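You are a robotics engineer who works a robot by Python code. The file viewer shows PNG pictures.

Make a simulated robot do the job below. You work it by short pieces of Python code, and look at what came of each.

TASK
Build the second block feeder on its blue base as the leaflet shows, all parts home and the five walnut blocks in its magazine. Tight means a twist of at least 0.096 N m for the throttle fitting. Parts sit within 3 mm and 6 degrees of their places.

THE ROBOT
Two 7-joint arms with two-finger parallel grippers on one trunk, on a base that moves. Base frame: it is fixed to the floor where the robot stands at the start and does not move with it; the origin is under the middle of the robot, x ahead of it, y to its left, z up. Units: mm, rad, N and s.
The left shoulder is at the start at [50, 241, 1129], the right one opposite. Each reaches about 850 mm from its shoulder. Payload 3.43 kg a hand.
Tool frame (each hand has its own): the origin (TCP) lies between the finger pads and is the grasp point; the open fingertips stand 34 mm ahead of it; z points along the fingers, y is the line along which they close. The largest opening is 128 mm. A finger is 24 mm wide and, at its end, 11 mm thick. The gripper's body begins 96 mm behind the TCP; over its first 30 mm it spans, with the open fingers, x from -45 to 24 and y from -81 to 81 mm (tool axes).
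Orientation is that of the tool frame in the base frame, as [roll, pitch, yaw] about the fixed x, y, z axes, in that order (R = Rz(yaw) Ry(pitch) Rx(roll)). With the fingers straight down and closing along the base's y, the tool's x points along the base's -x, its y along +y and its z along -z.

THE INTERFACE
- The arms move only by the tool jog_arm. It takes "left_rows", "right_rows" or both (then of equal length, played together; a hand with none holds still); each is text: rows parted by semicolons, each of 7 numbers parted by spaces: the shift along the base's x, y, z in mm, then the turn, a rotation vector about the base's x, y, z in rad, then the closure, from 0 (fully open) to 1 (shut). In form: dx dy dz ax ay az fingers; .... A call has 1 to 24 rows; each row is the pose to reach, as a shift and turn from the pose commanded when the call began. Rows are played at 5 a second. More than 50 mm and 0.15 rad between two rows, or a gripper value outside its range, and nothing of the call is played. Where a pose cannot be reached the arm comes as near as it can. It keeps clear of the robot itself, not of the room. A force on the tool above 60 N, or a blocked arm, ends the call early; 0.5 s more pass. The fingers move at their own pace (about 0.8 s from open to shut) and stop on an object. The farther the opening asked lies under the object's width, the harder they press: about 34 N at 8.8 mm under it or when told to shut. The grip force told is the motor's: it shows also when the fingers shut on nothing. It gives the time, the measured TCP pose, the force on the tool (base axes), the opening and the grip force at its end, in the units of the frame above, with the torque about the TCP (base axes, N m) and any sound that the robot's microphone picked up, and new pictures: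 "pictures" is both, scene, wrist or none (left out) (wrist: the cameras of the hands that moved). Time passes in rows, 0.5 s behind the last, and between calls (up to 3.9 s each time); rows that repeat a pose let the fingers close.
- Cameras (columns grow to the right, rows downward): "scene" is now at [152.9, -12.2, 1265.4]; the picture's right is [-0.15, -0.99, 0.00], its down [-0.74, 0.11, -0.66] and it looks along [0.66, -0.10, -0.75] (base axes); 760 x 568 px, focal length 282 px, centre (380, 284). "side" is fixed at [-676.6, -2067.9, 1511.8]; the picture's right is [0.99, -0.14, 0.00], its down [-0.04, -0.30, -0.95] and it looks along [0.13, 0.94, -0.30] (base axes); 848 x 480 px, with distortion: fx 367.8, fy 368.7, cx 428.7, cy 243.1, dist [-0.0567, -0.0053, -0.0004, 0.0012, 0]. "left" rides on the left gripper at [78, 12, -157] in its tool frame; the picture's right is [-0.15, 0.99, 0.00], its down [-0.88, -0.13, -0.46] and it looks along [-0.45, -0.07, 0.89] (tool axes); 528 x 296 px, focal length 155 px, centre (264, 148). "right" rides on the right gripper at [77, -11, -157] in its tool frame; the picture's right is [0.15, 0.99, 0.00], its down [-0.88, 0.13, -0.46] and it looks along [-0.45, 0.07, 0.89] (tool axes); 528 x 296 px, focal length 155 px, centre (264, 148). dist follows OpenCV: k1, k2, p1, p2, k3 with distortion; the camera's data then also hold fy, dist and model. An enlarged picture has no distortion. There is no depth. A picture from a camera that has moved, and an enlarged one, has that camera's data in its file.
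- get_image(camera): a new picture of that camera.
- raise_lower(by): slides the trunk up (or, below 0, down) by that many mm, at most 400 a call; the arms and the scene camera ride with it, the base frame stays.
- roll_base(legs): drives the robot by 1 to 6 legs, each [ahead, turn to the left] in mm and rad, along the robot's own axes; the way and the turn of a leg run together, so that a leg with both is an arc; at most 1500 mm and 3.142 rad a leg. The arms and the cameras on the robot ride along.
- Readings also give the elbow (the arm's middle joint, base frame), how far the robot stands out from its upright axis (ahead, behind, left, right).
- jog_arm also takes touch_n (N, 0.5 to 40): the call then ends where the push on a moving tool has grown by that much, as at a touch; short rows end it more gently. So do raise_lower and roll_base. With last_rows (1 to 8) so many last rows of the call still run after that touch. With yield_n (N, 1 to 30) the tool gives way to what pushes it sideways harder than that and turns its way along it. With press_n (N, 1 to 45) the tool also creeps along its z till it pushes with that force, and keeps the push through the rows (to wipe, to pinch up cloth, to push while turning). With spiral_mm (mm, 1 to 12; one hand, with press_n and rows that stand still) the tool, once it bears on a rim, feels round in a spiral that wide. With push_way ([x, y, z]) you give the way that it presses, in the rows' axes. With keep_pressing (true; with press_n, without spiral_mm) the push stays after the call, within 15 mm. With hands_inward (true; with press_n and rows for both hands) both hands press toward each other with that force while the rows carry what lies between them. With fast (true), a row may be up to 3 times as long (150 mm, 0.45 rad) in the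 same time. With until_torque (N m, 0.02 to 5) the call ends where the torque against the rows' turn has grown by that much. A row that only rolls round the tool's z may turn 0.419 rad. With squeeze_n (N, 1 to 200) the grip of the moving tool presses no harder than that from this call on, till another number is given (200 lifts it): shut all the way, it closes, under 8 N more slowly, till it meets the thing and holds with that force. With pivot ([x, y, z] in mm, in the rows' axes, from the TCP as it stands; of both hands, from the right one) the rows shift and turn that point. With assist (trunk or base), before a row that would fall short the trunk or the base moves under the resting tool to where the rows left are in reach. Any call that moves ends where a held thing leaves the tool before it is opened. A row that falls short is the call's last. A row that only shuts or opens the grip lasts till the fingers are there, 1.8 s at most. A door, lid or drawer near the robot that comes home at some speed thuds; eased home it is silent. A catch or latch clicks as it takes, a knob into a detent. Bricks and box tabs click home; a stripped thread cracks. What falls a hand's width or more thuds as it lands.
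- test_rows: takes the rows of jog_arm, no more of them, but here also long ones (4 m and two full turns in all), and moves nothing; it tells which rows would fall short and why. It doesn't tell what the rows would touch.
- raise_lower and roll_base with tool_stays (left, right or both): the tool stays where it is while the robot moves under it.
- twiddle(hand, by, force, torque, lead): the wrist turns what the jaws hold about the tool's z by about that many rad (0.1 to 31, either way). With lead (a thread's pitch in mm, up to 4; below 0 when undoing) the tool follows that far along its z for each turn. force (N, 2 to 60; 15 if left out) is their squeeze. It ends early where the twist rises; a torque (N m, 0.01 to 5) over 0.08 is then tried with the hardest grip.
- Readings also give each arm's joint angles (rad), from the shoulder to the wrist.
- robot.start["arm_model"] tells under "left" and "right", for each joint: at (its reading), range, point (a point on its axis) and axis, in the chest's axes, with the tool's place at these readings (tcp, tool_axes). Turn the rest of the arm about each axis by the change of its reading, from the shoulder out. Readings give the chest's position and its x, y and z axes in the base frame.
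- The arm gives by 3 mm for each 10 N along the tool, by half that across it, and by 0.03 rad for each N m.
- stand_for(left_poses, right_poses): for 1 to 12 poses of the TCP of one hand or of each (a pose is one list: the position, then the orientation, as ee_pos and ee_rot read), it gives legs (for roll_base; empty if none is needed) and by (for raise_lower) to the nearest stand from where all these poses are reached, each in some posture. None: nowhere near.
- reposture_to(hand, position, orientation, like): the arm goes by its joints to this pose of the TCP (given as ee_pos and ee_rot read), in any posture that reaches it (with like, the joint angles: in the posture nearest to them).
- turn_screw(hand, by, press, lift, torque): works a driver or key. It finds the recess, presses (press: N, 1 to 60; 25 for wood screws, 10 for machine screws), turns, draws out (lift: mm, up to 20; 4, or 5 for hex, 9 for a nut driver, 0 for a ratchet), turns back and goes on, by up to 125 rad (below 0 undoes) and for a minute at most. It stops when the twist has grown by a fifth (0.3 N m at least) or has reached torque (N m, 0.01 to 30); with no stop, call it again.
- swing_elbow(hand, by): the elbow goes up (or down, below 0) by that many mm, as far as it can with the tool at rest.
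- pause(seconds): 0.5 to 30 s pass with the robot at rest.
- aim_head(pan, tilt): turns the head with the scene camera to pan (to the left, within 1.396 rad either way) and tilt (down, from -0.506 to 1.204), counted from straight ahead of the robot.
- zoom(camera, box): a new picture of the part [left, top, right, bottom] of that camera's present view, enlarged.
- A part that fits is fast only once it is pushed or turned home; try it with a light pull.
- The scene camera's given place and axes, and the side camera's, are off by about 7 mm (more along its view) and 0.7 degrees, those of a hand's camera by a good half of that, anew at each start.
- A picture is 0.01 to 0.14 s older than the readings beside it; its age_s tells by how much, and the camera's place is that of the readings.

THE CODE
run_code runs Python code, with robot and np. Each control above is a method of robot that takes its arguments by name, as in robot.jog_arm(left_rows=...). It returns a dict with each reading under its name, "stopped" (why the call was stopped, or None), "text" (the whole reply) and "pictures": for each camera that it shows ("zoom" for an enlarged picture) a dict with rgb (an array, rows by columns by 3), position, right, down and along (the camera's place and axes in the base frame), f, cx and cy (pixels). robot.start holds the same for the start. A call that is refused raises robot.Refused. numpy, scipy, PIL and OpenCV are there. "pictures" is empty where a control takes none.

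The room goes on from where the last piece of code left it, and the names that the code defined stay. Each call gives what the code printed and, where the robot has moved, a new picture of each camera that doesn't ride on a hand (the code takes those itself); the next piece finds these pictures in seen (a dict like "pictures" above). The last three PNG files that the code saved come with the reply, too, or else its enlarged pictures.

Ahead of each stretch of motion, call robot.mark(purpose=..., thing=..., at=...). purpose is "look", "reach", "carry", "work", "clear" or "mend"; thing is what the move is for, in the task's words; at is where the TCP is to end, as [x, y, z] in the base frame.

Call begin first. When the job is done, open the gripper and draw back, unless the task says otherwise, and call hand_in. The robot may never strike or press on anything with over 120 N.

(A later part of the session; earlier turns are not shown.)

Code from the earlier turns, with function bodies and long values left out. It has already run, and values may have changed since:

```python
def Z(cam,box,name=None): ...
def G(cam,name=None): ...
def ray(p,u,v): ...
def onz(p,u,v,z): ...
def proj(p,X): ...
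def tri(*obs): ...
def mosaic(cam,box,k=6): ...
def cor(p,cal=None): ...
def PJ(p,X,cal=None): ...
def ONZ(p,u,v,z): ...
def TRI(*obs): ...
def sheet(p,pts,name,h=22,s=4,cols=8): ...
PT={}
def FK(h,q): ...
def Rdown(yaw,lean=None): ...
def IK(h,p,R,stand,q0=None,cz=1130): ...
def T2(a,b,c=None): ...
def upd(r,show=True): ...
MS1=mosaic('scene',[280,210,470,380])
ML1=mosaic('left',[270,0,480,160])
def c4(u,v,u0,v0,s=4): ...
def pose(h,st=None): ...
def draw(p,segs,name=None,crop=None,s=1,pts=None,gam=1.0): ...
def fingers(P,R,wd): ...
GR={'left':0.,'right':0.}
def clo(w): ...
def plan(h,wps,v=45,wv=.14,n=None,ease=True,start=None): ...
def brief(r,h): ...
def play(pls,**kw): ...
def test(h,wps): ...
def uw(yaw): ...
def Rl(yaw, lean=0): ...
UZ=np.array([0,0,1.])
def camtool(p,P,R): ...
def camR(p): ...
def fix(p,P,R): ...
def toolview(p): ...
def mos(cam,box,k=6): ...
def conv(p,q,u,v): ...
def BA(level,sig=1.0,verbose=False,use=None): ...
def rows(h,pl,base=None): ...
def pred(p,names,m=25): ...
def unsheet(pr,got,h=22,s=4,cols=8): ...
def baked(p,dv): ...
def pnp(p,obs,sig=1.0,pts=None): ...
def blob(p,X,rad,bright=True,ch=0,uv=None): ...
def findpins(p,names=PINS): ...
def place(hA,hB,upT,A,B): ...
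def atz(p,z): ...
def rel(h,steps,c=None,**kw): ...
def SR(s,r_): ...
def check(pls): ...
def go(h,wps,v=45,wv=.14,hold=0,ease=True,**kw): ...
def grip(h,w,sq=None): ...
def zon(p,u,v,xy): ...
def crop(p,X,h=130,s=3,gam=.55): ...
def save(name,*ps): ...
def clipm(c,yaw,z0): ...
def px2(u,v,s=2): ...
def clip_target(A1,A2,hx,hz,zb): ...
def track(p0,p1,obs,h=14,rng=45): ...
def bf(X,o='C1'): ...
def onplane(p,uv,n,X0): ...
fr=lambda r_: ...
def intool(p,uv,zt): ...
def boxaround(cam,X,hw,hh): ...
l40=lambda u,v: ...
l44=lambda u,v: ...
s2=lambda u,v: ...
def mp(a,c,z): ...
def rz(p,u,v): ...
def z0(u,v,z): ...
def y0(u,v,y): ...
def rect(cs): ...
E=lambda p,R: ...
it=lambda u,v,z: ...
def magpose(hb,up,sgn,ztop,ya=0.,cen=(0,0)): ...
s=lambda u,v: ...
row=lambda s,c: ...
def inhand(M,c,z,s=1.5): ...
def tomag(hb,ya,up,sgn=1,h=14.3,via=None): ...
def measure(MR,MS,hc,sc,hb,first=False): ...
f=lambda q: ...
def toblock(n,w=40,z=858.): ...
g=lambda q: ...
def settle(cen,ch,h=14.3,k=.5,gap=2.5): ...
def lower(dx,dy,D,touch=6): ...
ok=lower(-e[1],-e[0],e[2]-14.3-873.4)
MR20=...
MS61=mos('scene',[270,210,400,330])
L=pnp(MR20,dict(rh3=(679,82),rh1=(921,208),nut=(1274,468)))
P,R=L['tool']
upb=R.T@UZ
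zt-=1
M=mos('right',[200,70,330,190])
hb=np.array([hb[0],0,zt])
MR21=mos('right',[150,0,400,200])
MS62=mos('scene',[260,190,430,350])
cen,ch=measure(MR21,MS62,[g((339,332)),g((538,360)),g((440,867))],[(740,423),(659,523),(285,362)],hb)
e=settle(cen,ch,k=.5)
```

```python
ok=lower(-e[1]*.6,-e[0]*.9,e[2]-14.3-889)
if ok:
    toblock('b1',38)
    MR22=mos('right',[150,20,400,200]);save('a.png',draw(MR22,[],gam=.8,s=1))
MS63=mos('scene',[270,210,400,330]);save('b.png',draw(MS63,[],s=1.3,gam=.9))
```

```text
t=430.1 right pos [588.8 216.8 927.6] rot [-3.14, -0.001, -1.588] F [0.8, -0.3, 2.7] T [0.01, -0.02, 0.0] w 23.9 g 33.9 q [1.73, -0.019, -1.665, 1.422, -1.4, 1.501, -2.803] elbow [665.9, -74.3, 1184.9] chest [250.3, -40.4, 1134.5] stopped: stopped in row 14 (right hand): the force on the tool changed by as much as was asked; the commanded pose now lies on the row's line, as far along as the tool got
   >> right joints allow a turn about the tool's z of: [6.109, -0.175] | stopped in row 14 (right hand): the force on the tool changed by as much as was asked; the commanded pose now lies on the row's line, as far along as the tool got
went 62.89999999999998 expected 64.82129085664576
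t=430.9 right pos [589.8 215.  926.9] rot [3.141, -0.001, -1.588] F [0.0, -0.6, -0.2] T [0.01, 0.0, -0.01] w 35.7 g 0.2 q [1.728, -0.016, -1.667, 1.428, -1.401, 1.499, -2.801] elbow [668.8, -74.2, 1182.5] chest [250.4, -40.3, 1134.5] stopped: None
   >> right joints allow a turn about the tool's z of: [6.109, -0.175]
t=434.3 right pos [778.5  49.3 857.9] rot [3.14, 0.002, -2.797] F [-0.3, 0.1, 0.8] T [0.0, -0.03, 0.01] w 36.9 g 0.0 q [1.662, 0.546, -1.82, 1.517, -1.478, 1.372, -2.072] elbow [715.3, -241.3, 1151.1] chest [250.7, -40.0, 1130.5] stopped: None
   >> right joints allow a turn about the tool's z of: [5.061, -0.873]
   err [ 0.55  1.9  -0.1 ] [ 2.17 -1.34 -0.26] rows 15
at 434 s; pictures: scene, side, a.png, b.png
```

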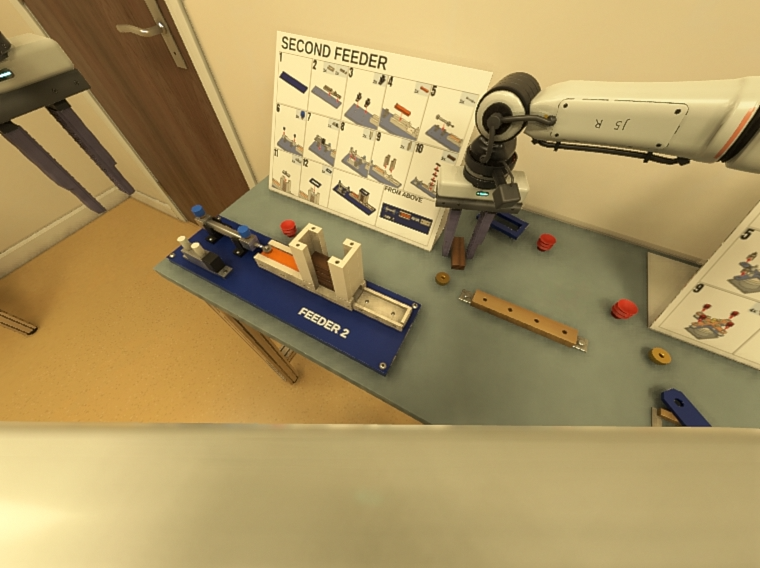

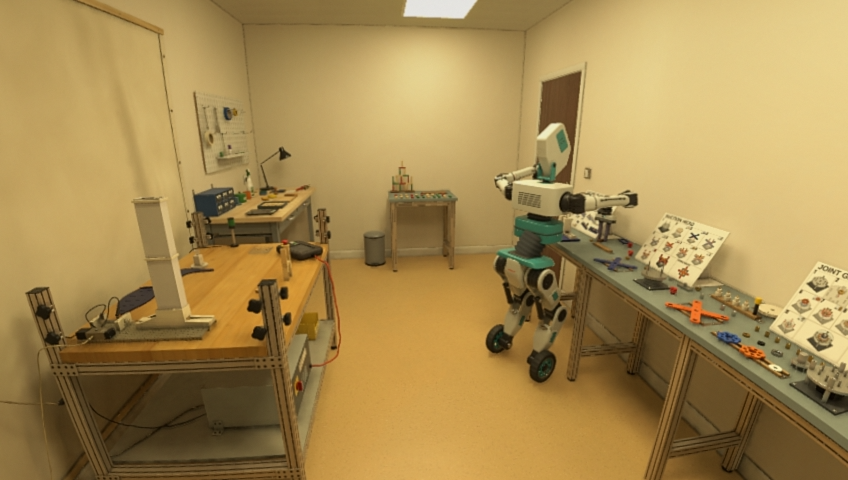

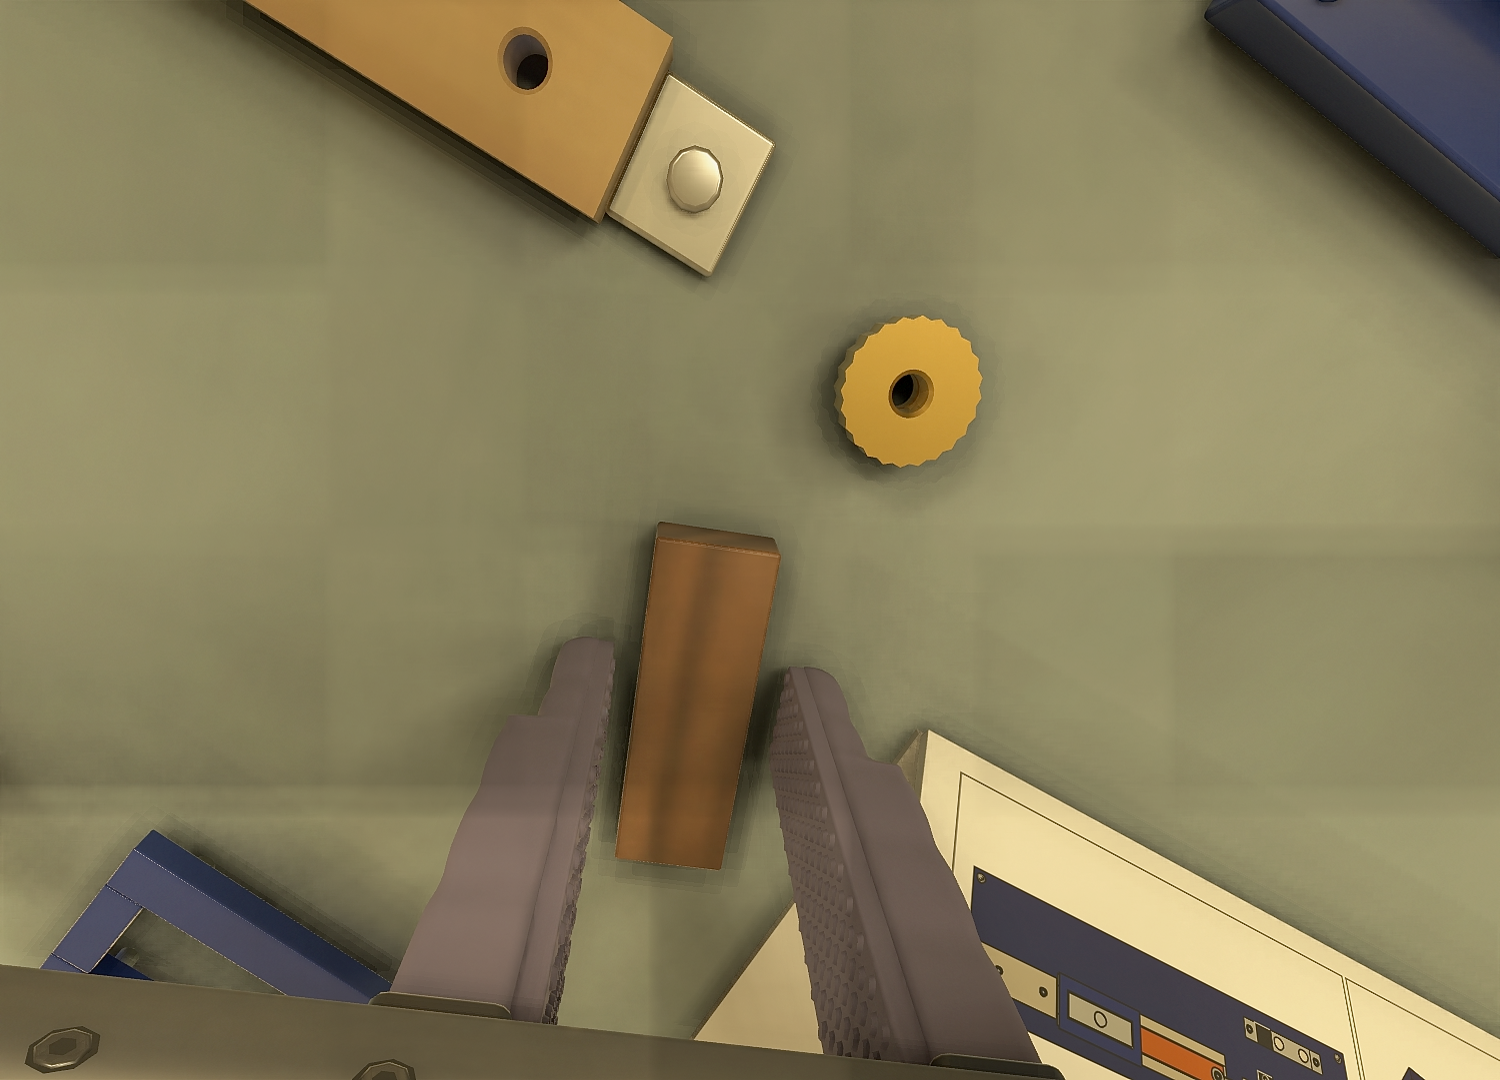

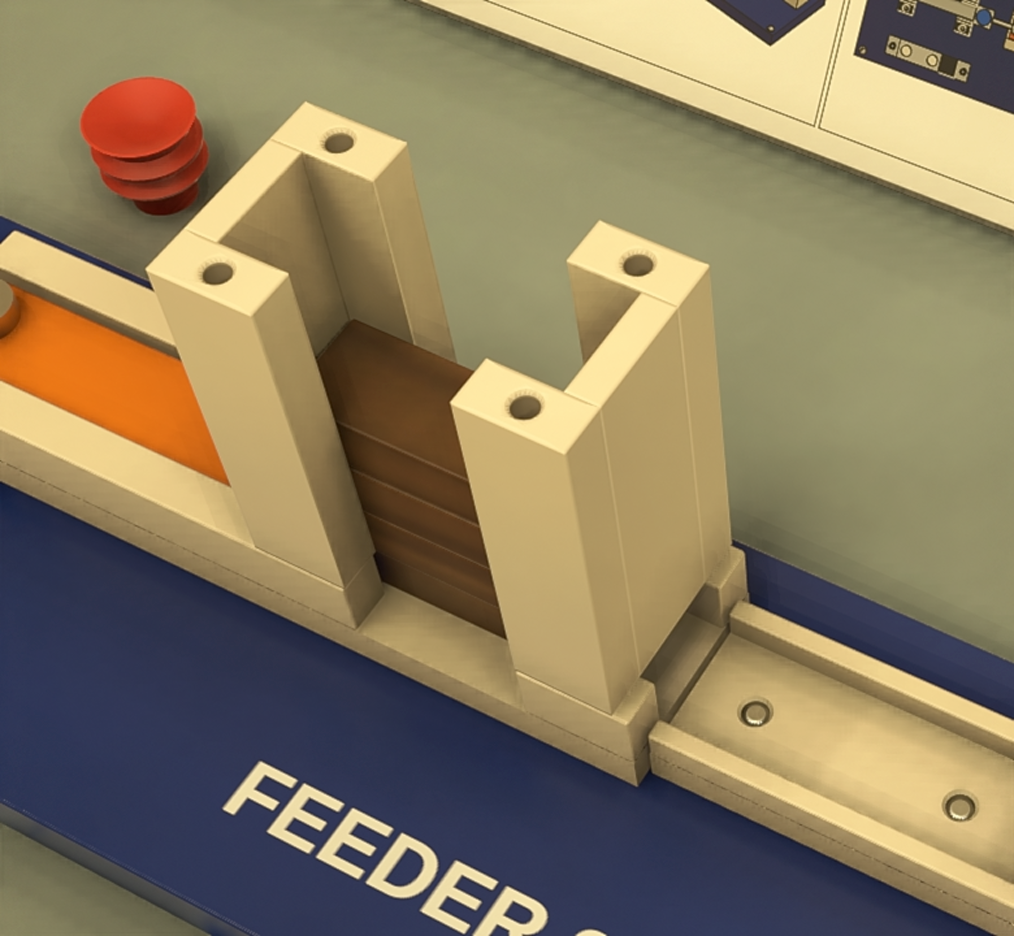

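```python
L=pnp(MR22,dict(rh1=(525,61),nut=(911,393)))
P,R=L['tool'];zt=P[2]-834.8;print(P,zt);upb=R.T@UZ
hb,ya=inhand(MR22,[(655,537),(780,555),(720,870)],zt,1);hb[1]=0
grip('right',6)
robot.mark(purpose='carry',thing='walnut block',at=mp(0,0,942).tolist())
Pm,Rm=tomag(hb,0,upb,h=15)
MR23=mos('right',[150,0,400,200]);MS64=mos('scene',[260,190,430,350])
save('a.png',draw(MR23,[],crop=[450,450,1000,1100],gam=.8,s=1.6));save('b.png',draw(MS64,[],s=1.4,gam=.9,crop=[0,0,800,600]))
```

```text
pnp right dv [ 0.06  0.36 -1.57] [ 0.15 -0.53  1.05] res {'rh1': [0.2, -0.9], 'nut': [-0.2, 1.2]}
[777.82  48.61 859.52] 24.72222831472493
inhand [-0.02 -0.9  24.72] L 74.87 W 24.92 ang -0.0035
t=435.1 right pos [778.4  49.4 857.9] rot [3.14, 0.002, -2.797] F [0.1, -0.5, 0.0] T [-0.01, -0.01, 0.0] w 23.8 g 34.4 q [1.662, 0.546, -1.82, 1.518, -1.478, 1.374, -2.072] elbow [715.3, -241.3, 1151.1] chest [250.6, -40.0, 1130.5] stopped: None
   >> right joints allow a turn about the tool's z of: [5.061, -0.873]
t=438.0 right pos [589.2 215.6 998.3] rot [-3.142, -0.007, -1.587] F [-0.1, 0.4, 0.0] T [0.03, -0.01, -0.01] w 23.7 g 34.0 q [1.843, -0.024, -1.574, 1.374, -1.299, 1.62, -2.829] elbow [659.3, -73.4, 1211.3] chest [250.2, -39.2, 1134.3] stopped: None
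   >> right joints allow a turn about the tool's z of: [5.76, -0.175]
   err [-0.25 -1.34  0.38] [-6.22 -0.84  1.14] rows 12
at 438 s; pictures: scene, side, a.png, b.png
```

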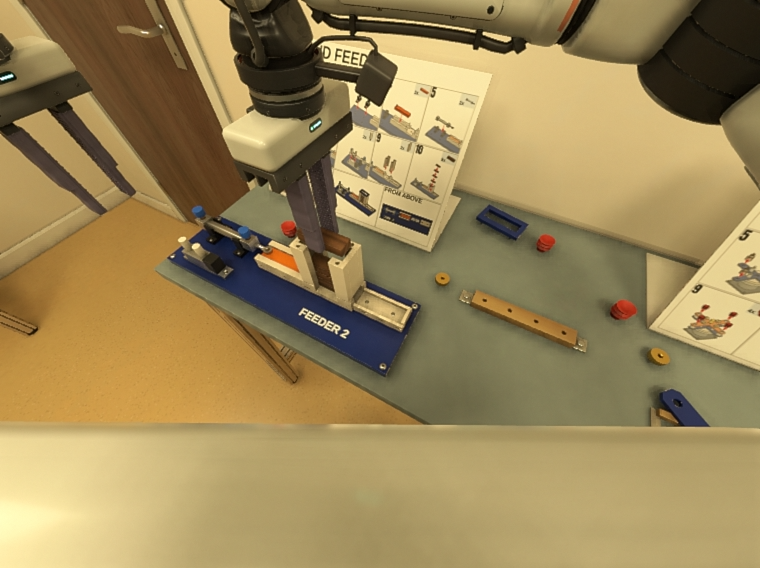

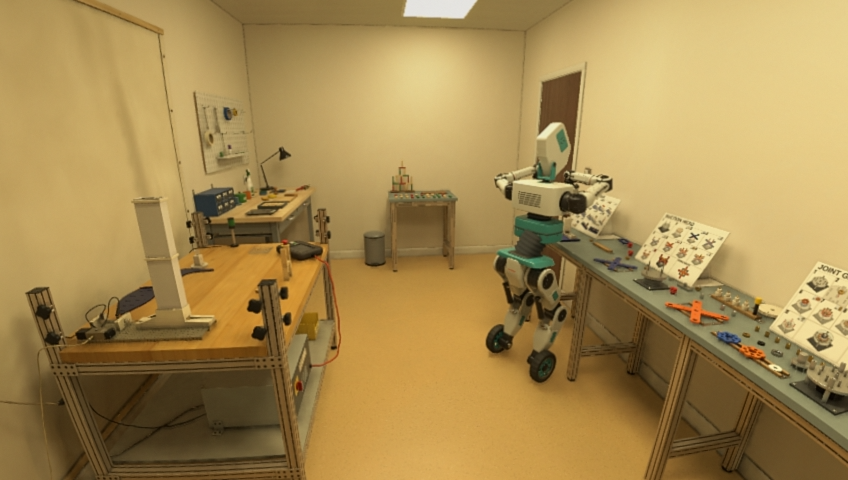

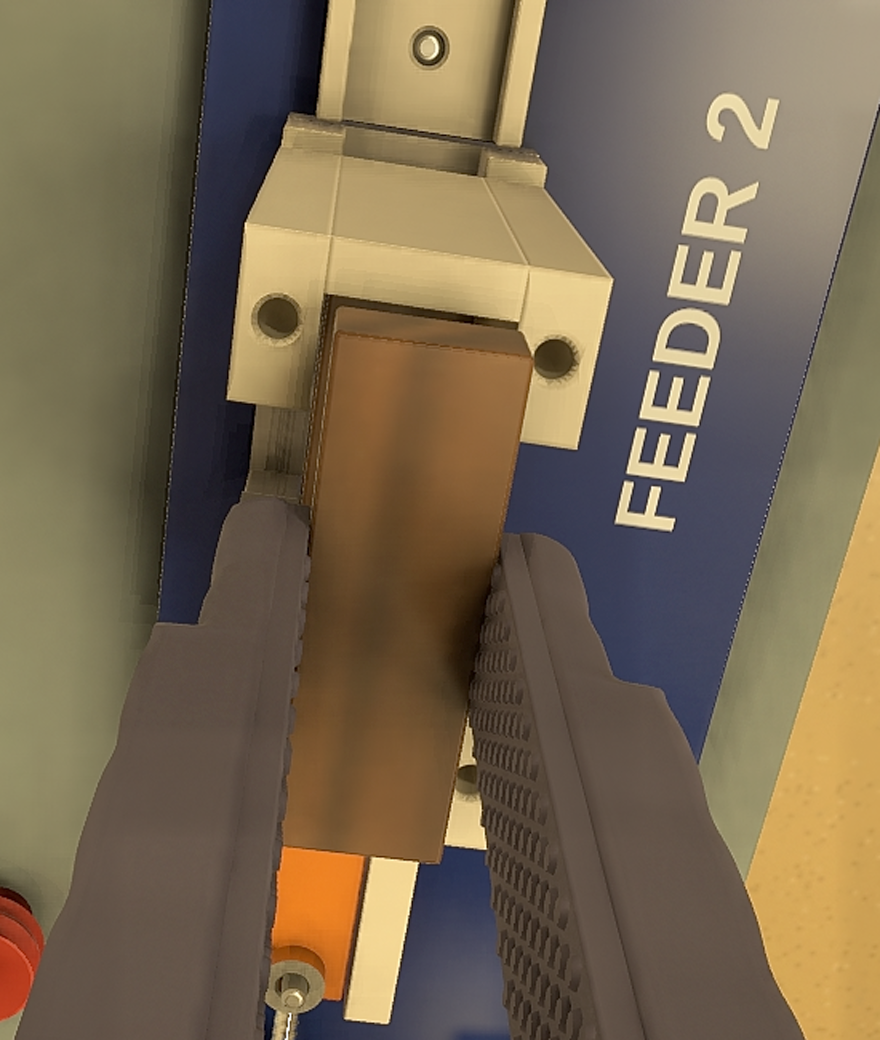

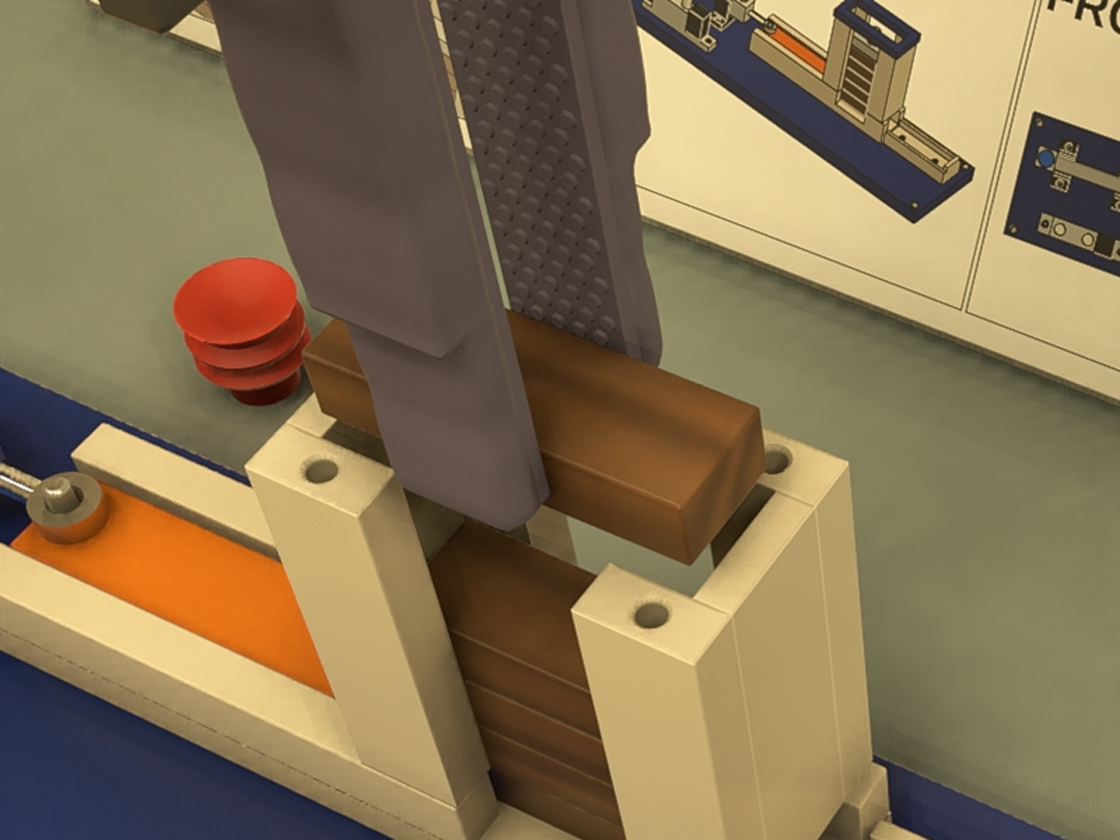

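```python
cen,ch=measure(MR23,MS64,[g((335,333)),g((532,359)),g((441,863))],[(759,408),(681,508),(304,354)],hb)
e=settle(cen,ch,h=14.8,k=.6)
```

```text
pnp right dv [ 1.19  1.27 -1.78] [-1.5  -1.2  -0.28] res {'T2': [-0.5, 0.1], 'T1': [-0.7, -0.6], 'SBR': [0.7, -0.4], 'SFR': [-0.6, -0.0], 'HRF': [2.0, 0.6], 'HRN': [0.1, -0.6], 'pp': [-1.0, 2.9]}
pnp scene dv [ 0.32  0.79 -0.86] [0.77 0.55 0.59] res {'T1': [0.8, 0.5], 'T2': [0.5, 0.9], 'SBR': [0.2, -1.8], 'HLN': [0.1, -0.6], 'HRN': [-0.2, 0.7], 'HRF': [-1.0, 1.6], 'pp': [-0.2, -2.4]}
[-38.53  11.71 973.74] [0.2, 0.2]
[-39.04 -13.01 974.12] [0.2, 0.2]
[ 35.28 -13.95 974.52] [0.7, 0.7]
centre [ -1.62  -1.12 974.13] by hand [ -1.55  -1.03 975.73] slope -0.012590320589387236 turn [ 5.6   1.73 -1.09]
t=438.7 right pos [590.2 217.  991.8] rot [-3.142, -0.007, -1.589] F [-0.4, 0.0, 0.4] T [0.01, -0.05, -0.03] w 23.7 g 34.3 q [1.833, -0.026, -1.581, 1.372, -1.307, 1.611, -2.829] elbow [658.0, -73.4, 1212.8] chest [250.2, -39.3, 1134.3] stopped: None
   >> right joints allow a turn about the tool's z of: [5.76, -0.175]
pnp right dv [ 1.15  1.31 -2.21] [-1.66 -1.35 -0.77] res {'T2': [-0.7, 0.3], 'T1': [-0.8, -0.5], 'SBR': [0.7, -0.5], 'SFR': [-0.7, -0.2], 'HRF': [2.0, 0.6], 'HRN': [0.3, -0.7], 'pp': [-0.9, 3.3]}
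now [ -0.28   0.16 968.15]
at 439 s; pictures: scene, side, a.png
```

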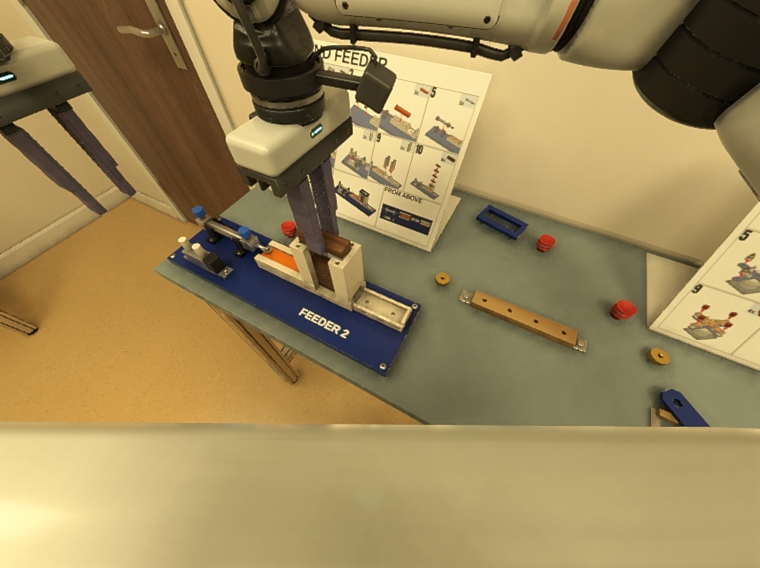

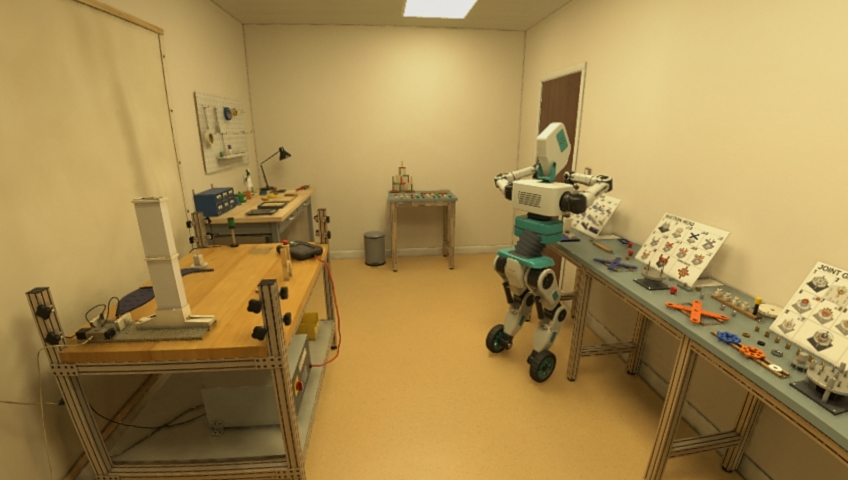

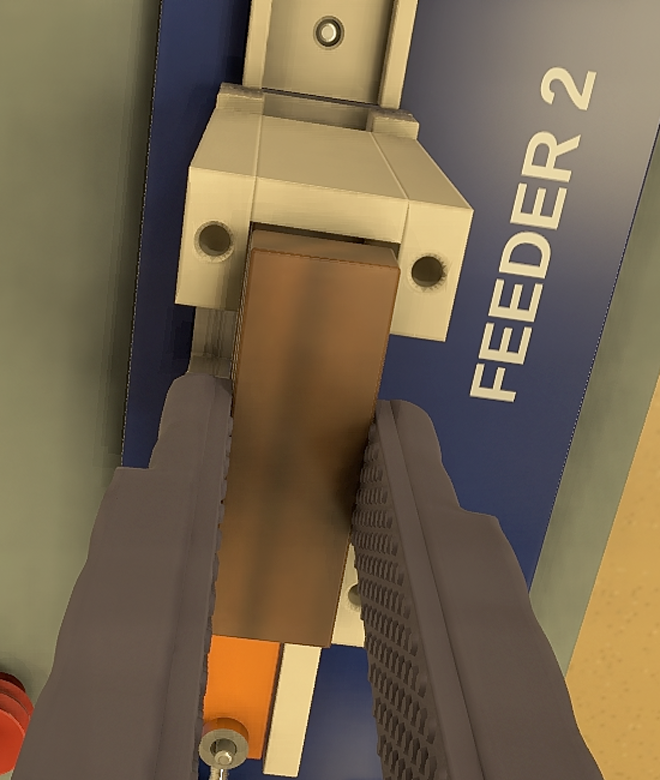

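```python
ok=lower(-e[1],-e[0],e[2]-14.8-905)
V={}
for n,v in list(globals().items()):
    if isinstance(v,dict) and 'rgb' in v and 'position' in v and 'cam' in v:
        try:
            u,w=PJ(v,PT['fk']);d=(PT['fk']-v['position'])@v['along']
            if d>0 and 40<u<v['rgb'].shape[1]-40 and 40<w<v['rgb'].shape[0]-40: V[n]=v;print(n,v['cam'],v['position'],round(v['f']),round(d))
        except Exception as ex: pass
```

```text
t=442.3 right pos [589.5 216.8 944.2] rot [3.138, -0.005, -1.588] F [0.0, -0.1, 2.4] T [0.03, 0.02, 0.02] w 23.7 g 33.8 q [1.754, -0.026, -1.639, 1.405, -1.375, 1.534, -2.81] elbow [661.6, -73.0, 1190.1] chest [250.2, -39.3, 1134.2] stopped: stopped in row 12 (right hand): the force on the tool changed by as much as was asked; the commanded pose now lies on the row's line, as far along as the tool got
   >> right joints allow a turn about the tool's z of: [6.109, -0.175] | stopped in row 12 (right hand): the force on the tool changed by as much as was asked; the commanded pose now lies on the row's line, as far along as the tool got
went 47.59999999999991 expected 48.34759601735334
S0 scene [ 152.9  -12.2 1265.4] 282 754
MR0b right [ 307.87 -225.17 1283.07] 930 543
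SD2 side [ -676.6 -2067.9  1511.8] 1437 1667
SA side [ -676.6 -2067.9  1511.8] 593 1667
MS1 scene [ 316.6 -631.9 1273.7] 1690 588
ML1 left [ 411.31 -836.63 1319.99] 930 397
S1 scene [ 316.6 -631.9 1273.7] 282 588
L1f left [ 411.7 -836.4 1319.9] 155 396
mr right [ 541.57 -435.58 1167.9 ] 930 405
at 442 s; pictures: scene, side
```

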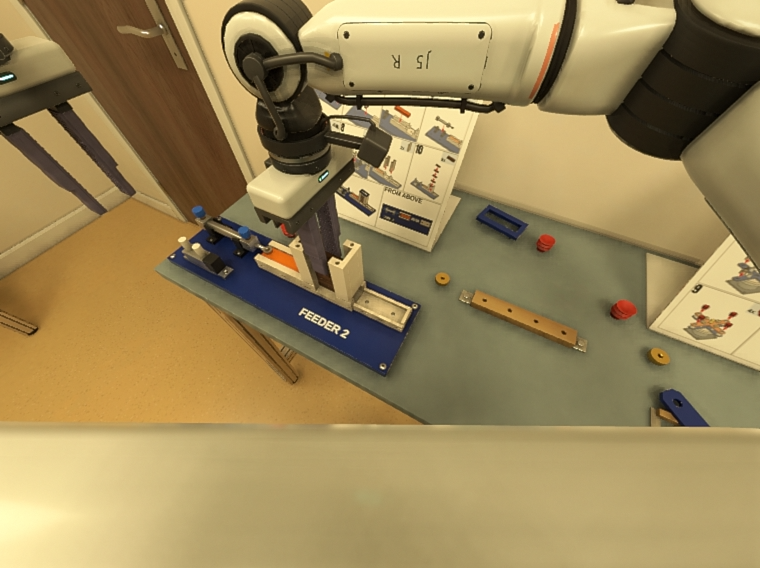

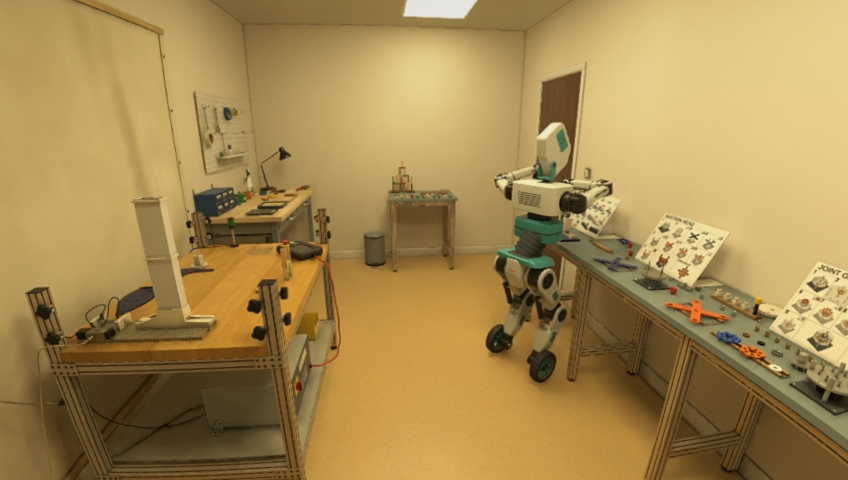

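```python
cS=crop(MS1,PT['fk']+[-40,0,0],380,1.6,.8);cL=crop(ML1,PT['fk']+[-40,0,0],330,1.8,.8)
save('a.png',cS);save('b.png',cL)
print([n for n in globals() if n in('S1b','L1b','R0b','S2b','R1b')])
```

```text
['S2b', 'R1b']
at 442 s; pictures: a.png, b.png
```

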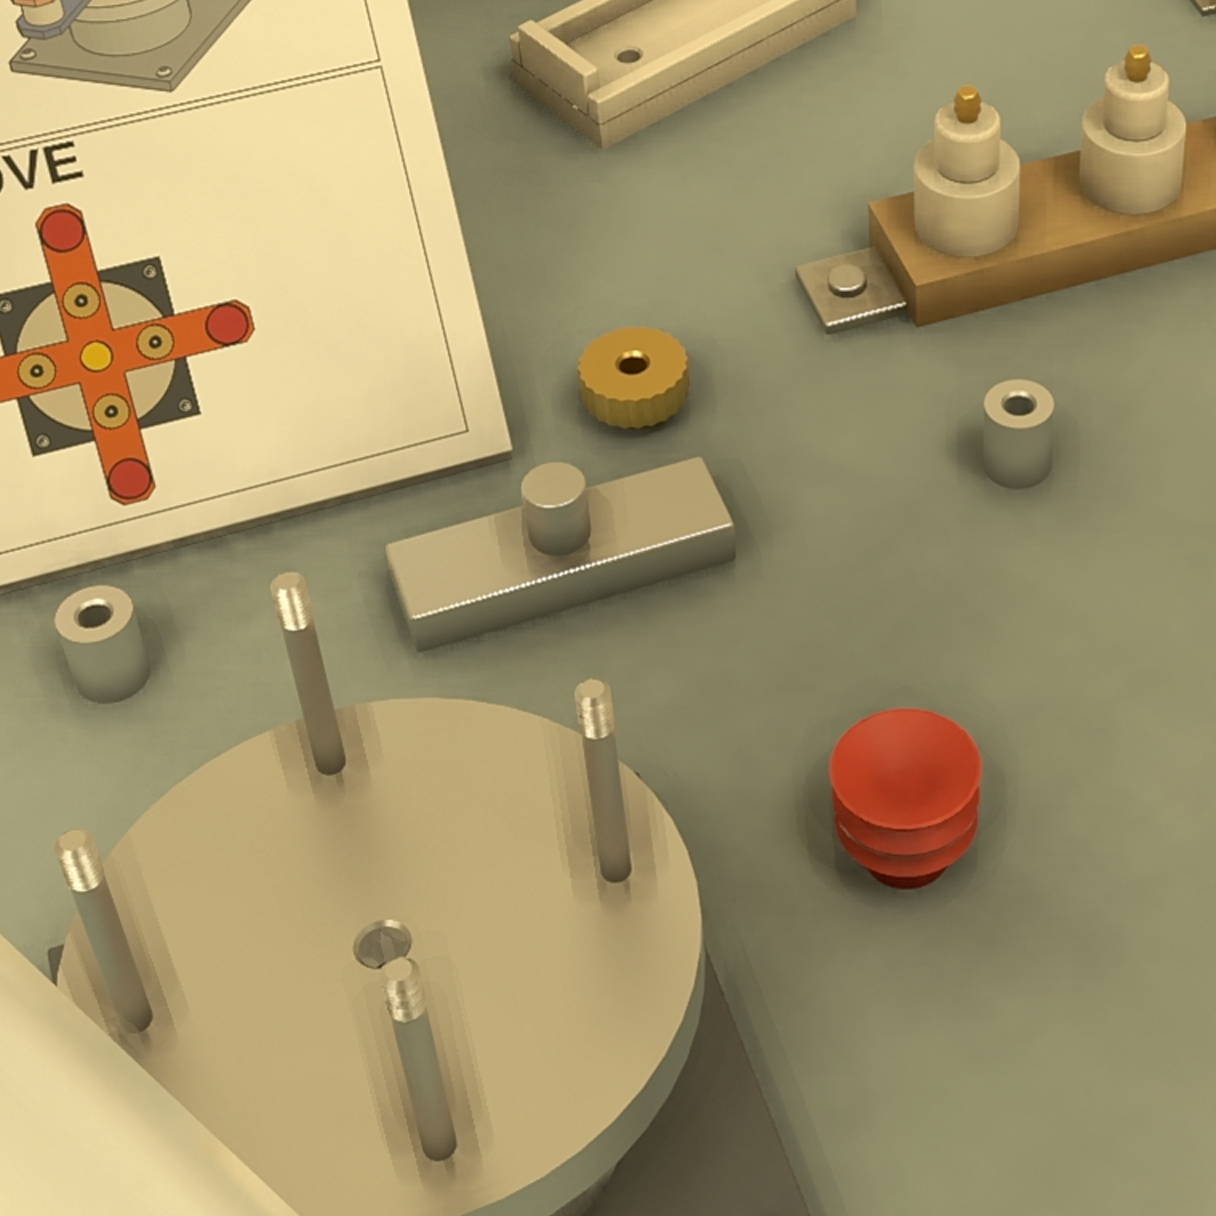

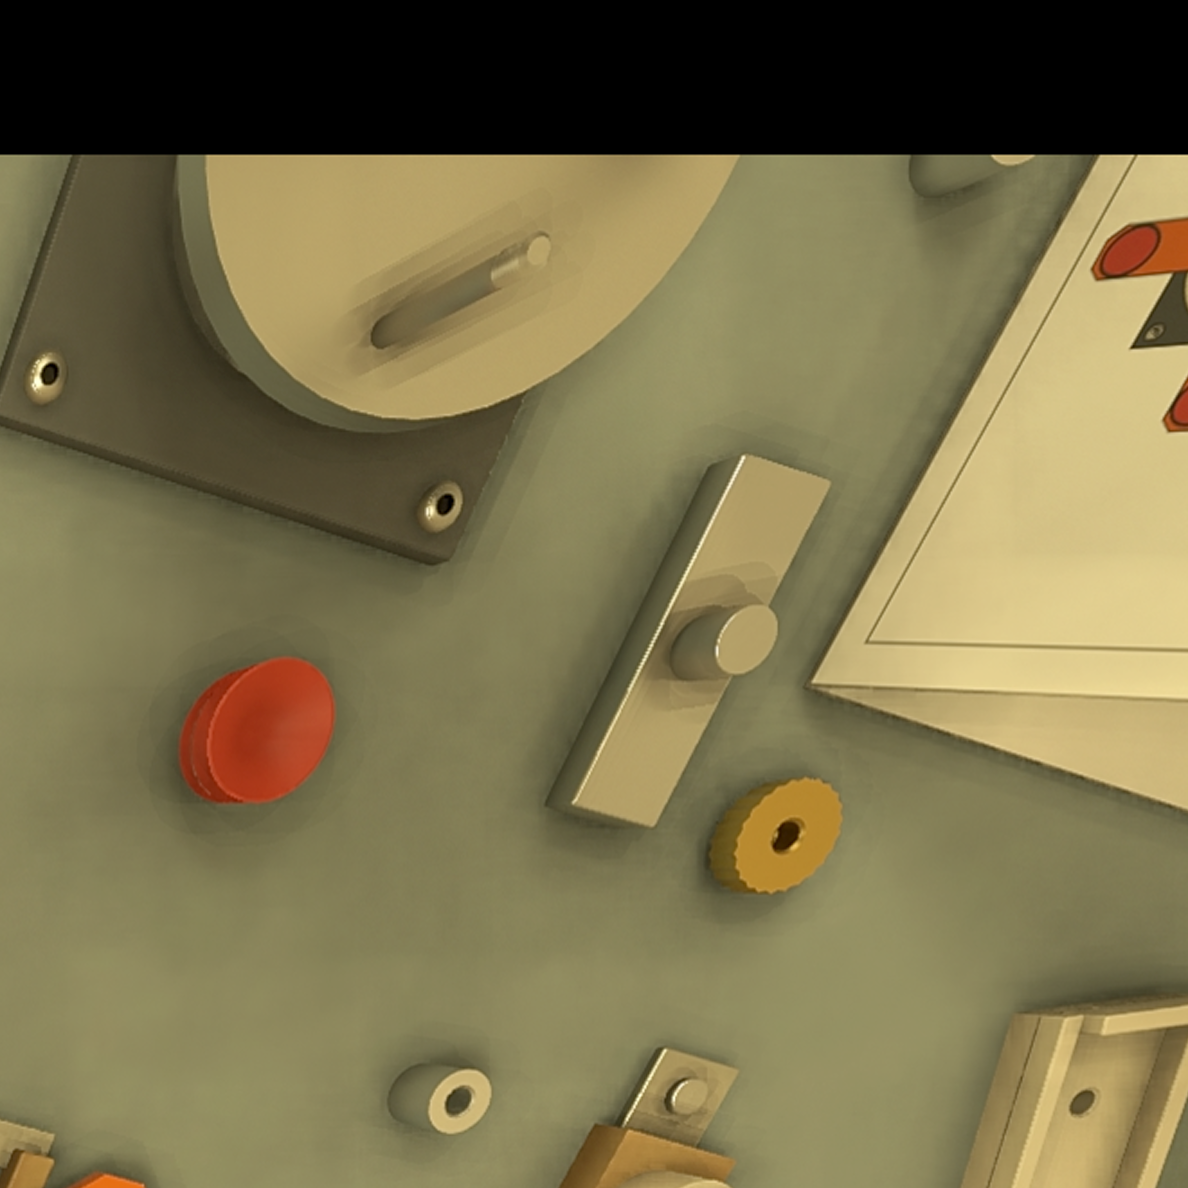

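```python
s=lambda u,v:(cS,u,v);l=lambda u,v:(cL,u,v)
cs=[TRI(s(411,618),l(745,455)),TRI(s(386,547),l(830,481)),TRI(s(700,458),l(653,827)),TRI(s(734,522),l(572,808))];print(cs)
FO=rect([c[0] for c in cs]);print(FO)
print('bottom',TRI(s(418,650),l(709,466)),TRI(s(735,558),l(545,804)),'knob',TRI(s(553,485),l(747,639)))
print('rod',TRI(s(592,690),l(539,250)),'foot',TRI(s(616,871),l(385,333)),'leaf',TRI(s(511,450),l(807,685)),'nut',TRI(s(633,363),l(789,834)))
zr=TRI(s(592,690),l(539,250))[0][2];zf=TRI(s(616,871),l(385,333))[0][2]
print('rods',[ONZ(*s(*q),zr) for q in [(288,582),(75,842),(399,970)]],'disc',[ONZ(*s(*q),zf) for q in [(383,944),(430,698),(600,750)]],'spacer',ONZ(*s(94,613),840.4),'plate',ONZ(*l(444,562),828))
yf=FO['ang'] if FO['ang']<0 else FO['ang']-np.pi;print(yf)
Pg=atz(FO['c'],857);Rf=Rl(yf);P,R=pose('right')
u=(Pg-P)*[1,1,0];u/=np.linalg.norm(u)
wpF=[(atz(P,965),None,None),(atz(P,992),None,None),(atz(P+u*25,1006),None,None),(atz(P*.5+Pg*.5+[30,0,0],1005),Rl(0),clo(38)),(atz(P*.03+Pg*.97,985),Rf,clo(38)),(atz(Pg,930),Rf,None),(Pg,Rf,None)]
pl=plan('right',wpF,45);print(len(pl))
try: check({'right':pl});print('ok')
except Exception as ex: print(ex)
```

```text
[(array([ 714.07, -675.57,  830.13]), [0.0, 0.0]), (array([ 736.62, -675.56,  830.31]), [0.1, 0.1]), (array([ 736.86, -749.13,  830.02]), [0.1, 0.1]), (array([ 714.36, -749.79,  830.06]), [0.2, 0.2])]
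{'c': array([ 725.47, -712.51,  830.13]), 'ang': np.float64(-1.5671679319076797), 'L': np.float64(73.89130575277338), 'W': np.float64(22.528089242947676), 'cs': array([[ 714.07, -675.57,  830.13],
       [ 736.62, -675.56,  830.31],
       [ 736.86, -749.13,  830.02],
       [ 714.36, -749.79,  830.06]])}
bottom (array([ 713.63, -675.79,  819.69]), [0.2, 0.2]) (array([ 712.98, -748.86,  820.16]), [0.0, 0.0]) knob (array([ 724.97, -712.27,  846.79]), [0.1, 0.1])
rod (array([ 598.56, -689.91,  927.2 ]), [0.2, 0.2]) foot (array([ 599.09, -689.95,  876.99]), [0.2, 0.2]) leaf (array([ 762.01, -710.94,  823.35]), [0.4, 0.4]) nut (array([ 769.11, -743.53,  834.03]), [0.1, 0.1])
rods [array([ 641.12, -648.83,  927.2 ]), array([ 599.5 , -606.23,  927.2 ]), array([ 557.09, -647.33,  927.2 ])] disc [array([ 599.45, -648.11,  876.99]), array([ 650.14, -669.48,  876.99]), array([ 626.05, -695.42,  876.99])] spacer [ 731.53 -612.81  840.4 ] plate [ 656.42 -709.68  828.  ]
-1.5671679319076797
29
ok
at 442 s; pictures: scene, side
```

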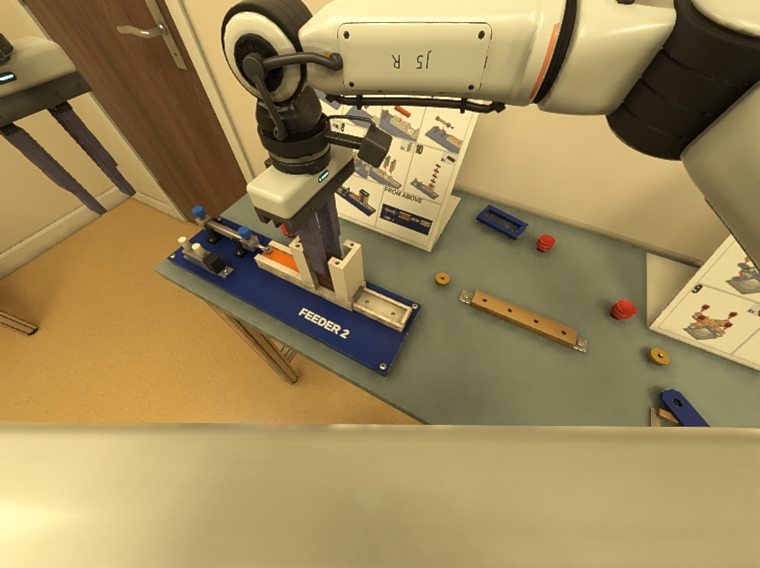

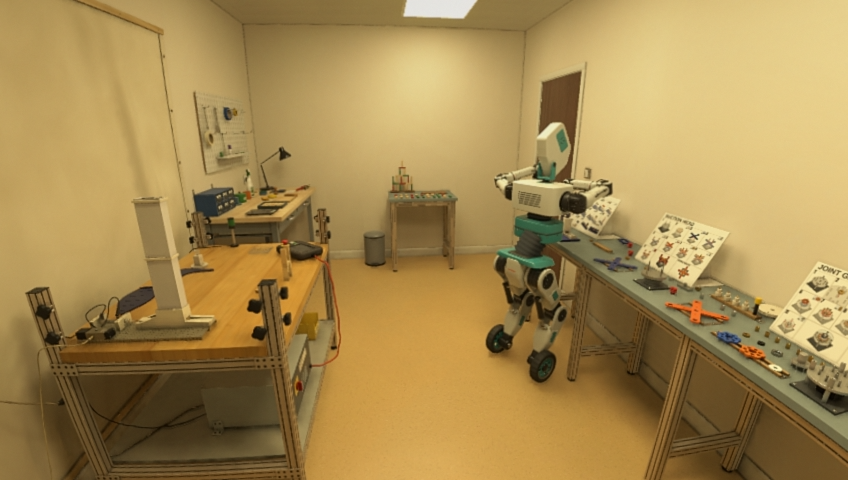

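```python
Pg=atz([725.2,-712.5,0],858);Rf=Rl(yf);P,R=pose('right')
Ph=atz(Pg+[-8,12,0],985)
wp1=[(atz(P,992),None,None),(atz(P+u*25,1006),None,None),(atz(P*.5+Pg*.5+[30,0,0],1008),Rl(.12),None),(Ph,Rl(yf+.45),None)]
GR['right']=clo(36)
pl=plan('right',wp1,48,wv=.147,ease=True)
print(len(pl));
for p,Rr,_ in pl[:5]: print(p)
pl=[(P,R,clo(36))]+pl
print(len(pl));check({'right':pl})
robot.mark(purpose='reach',thing='follower',at=Pg.tolist())
assert len(pl)<=24
play({'right':pl})
MR24=mos('right',[130,10,420,200]);save('a.png',draw(MR24,[],gam=.8,s=1))
MS65=mos('scene',[270,210,400,330]);save('b.png',draw(MS65,[],s=1.3,gam=.9))
```

```text
23
[589.5  216.8  975.83]
[ 592.69  194.76 1005.75]
[ 600.2   153.36 1006.47]
[ 609.23  111.56 1006.89]
[ 619.38   69.2  1007.22]
24
t=448.1 right pos [ 715.9 -700.   981.7] rot [-3.138, -0.003, 2.023] F [0.2, 0.4, 0.2] T [0.02, 0.0, 0.0] w 35.6 g 0.1 q [1.21, 1.901, -1.115, 0.883, -1.553, 1.735, -2.55] elbow [470.5, -533.9, 1170.2] chest [250.2, -39.2, 1134.0] stopped: None
   >> right joints allow a turn about the tool's z of: [5.411, -0.349]
   err [-1.3  0.5 -3.3] [ 1.13  4.54 -1.42] rows 24
at 448 s; pictures: scene, side, a.png, b.png
```

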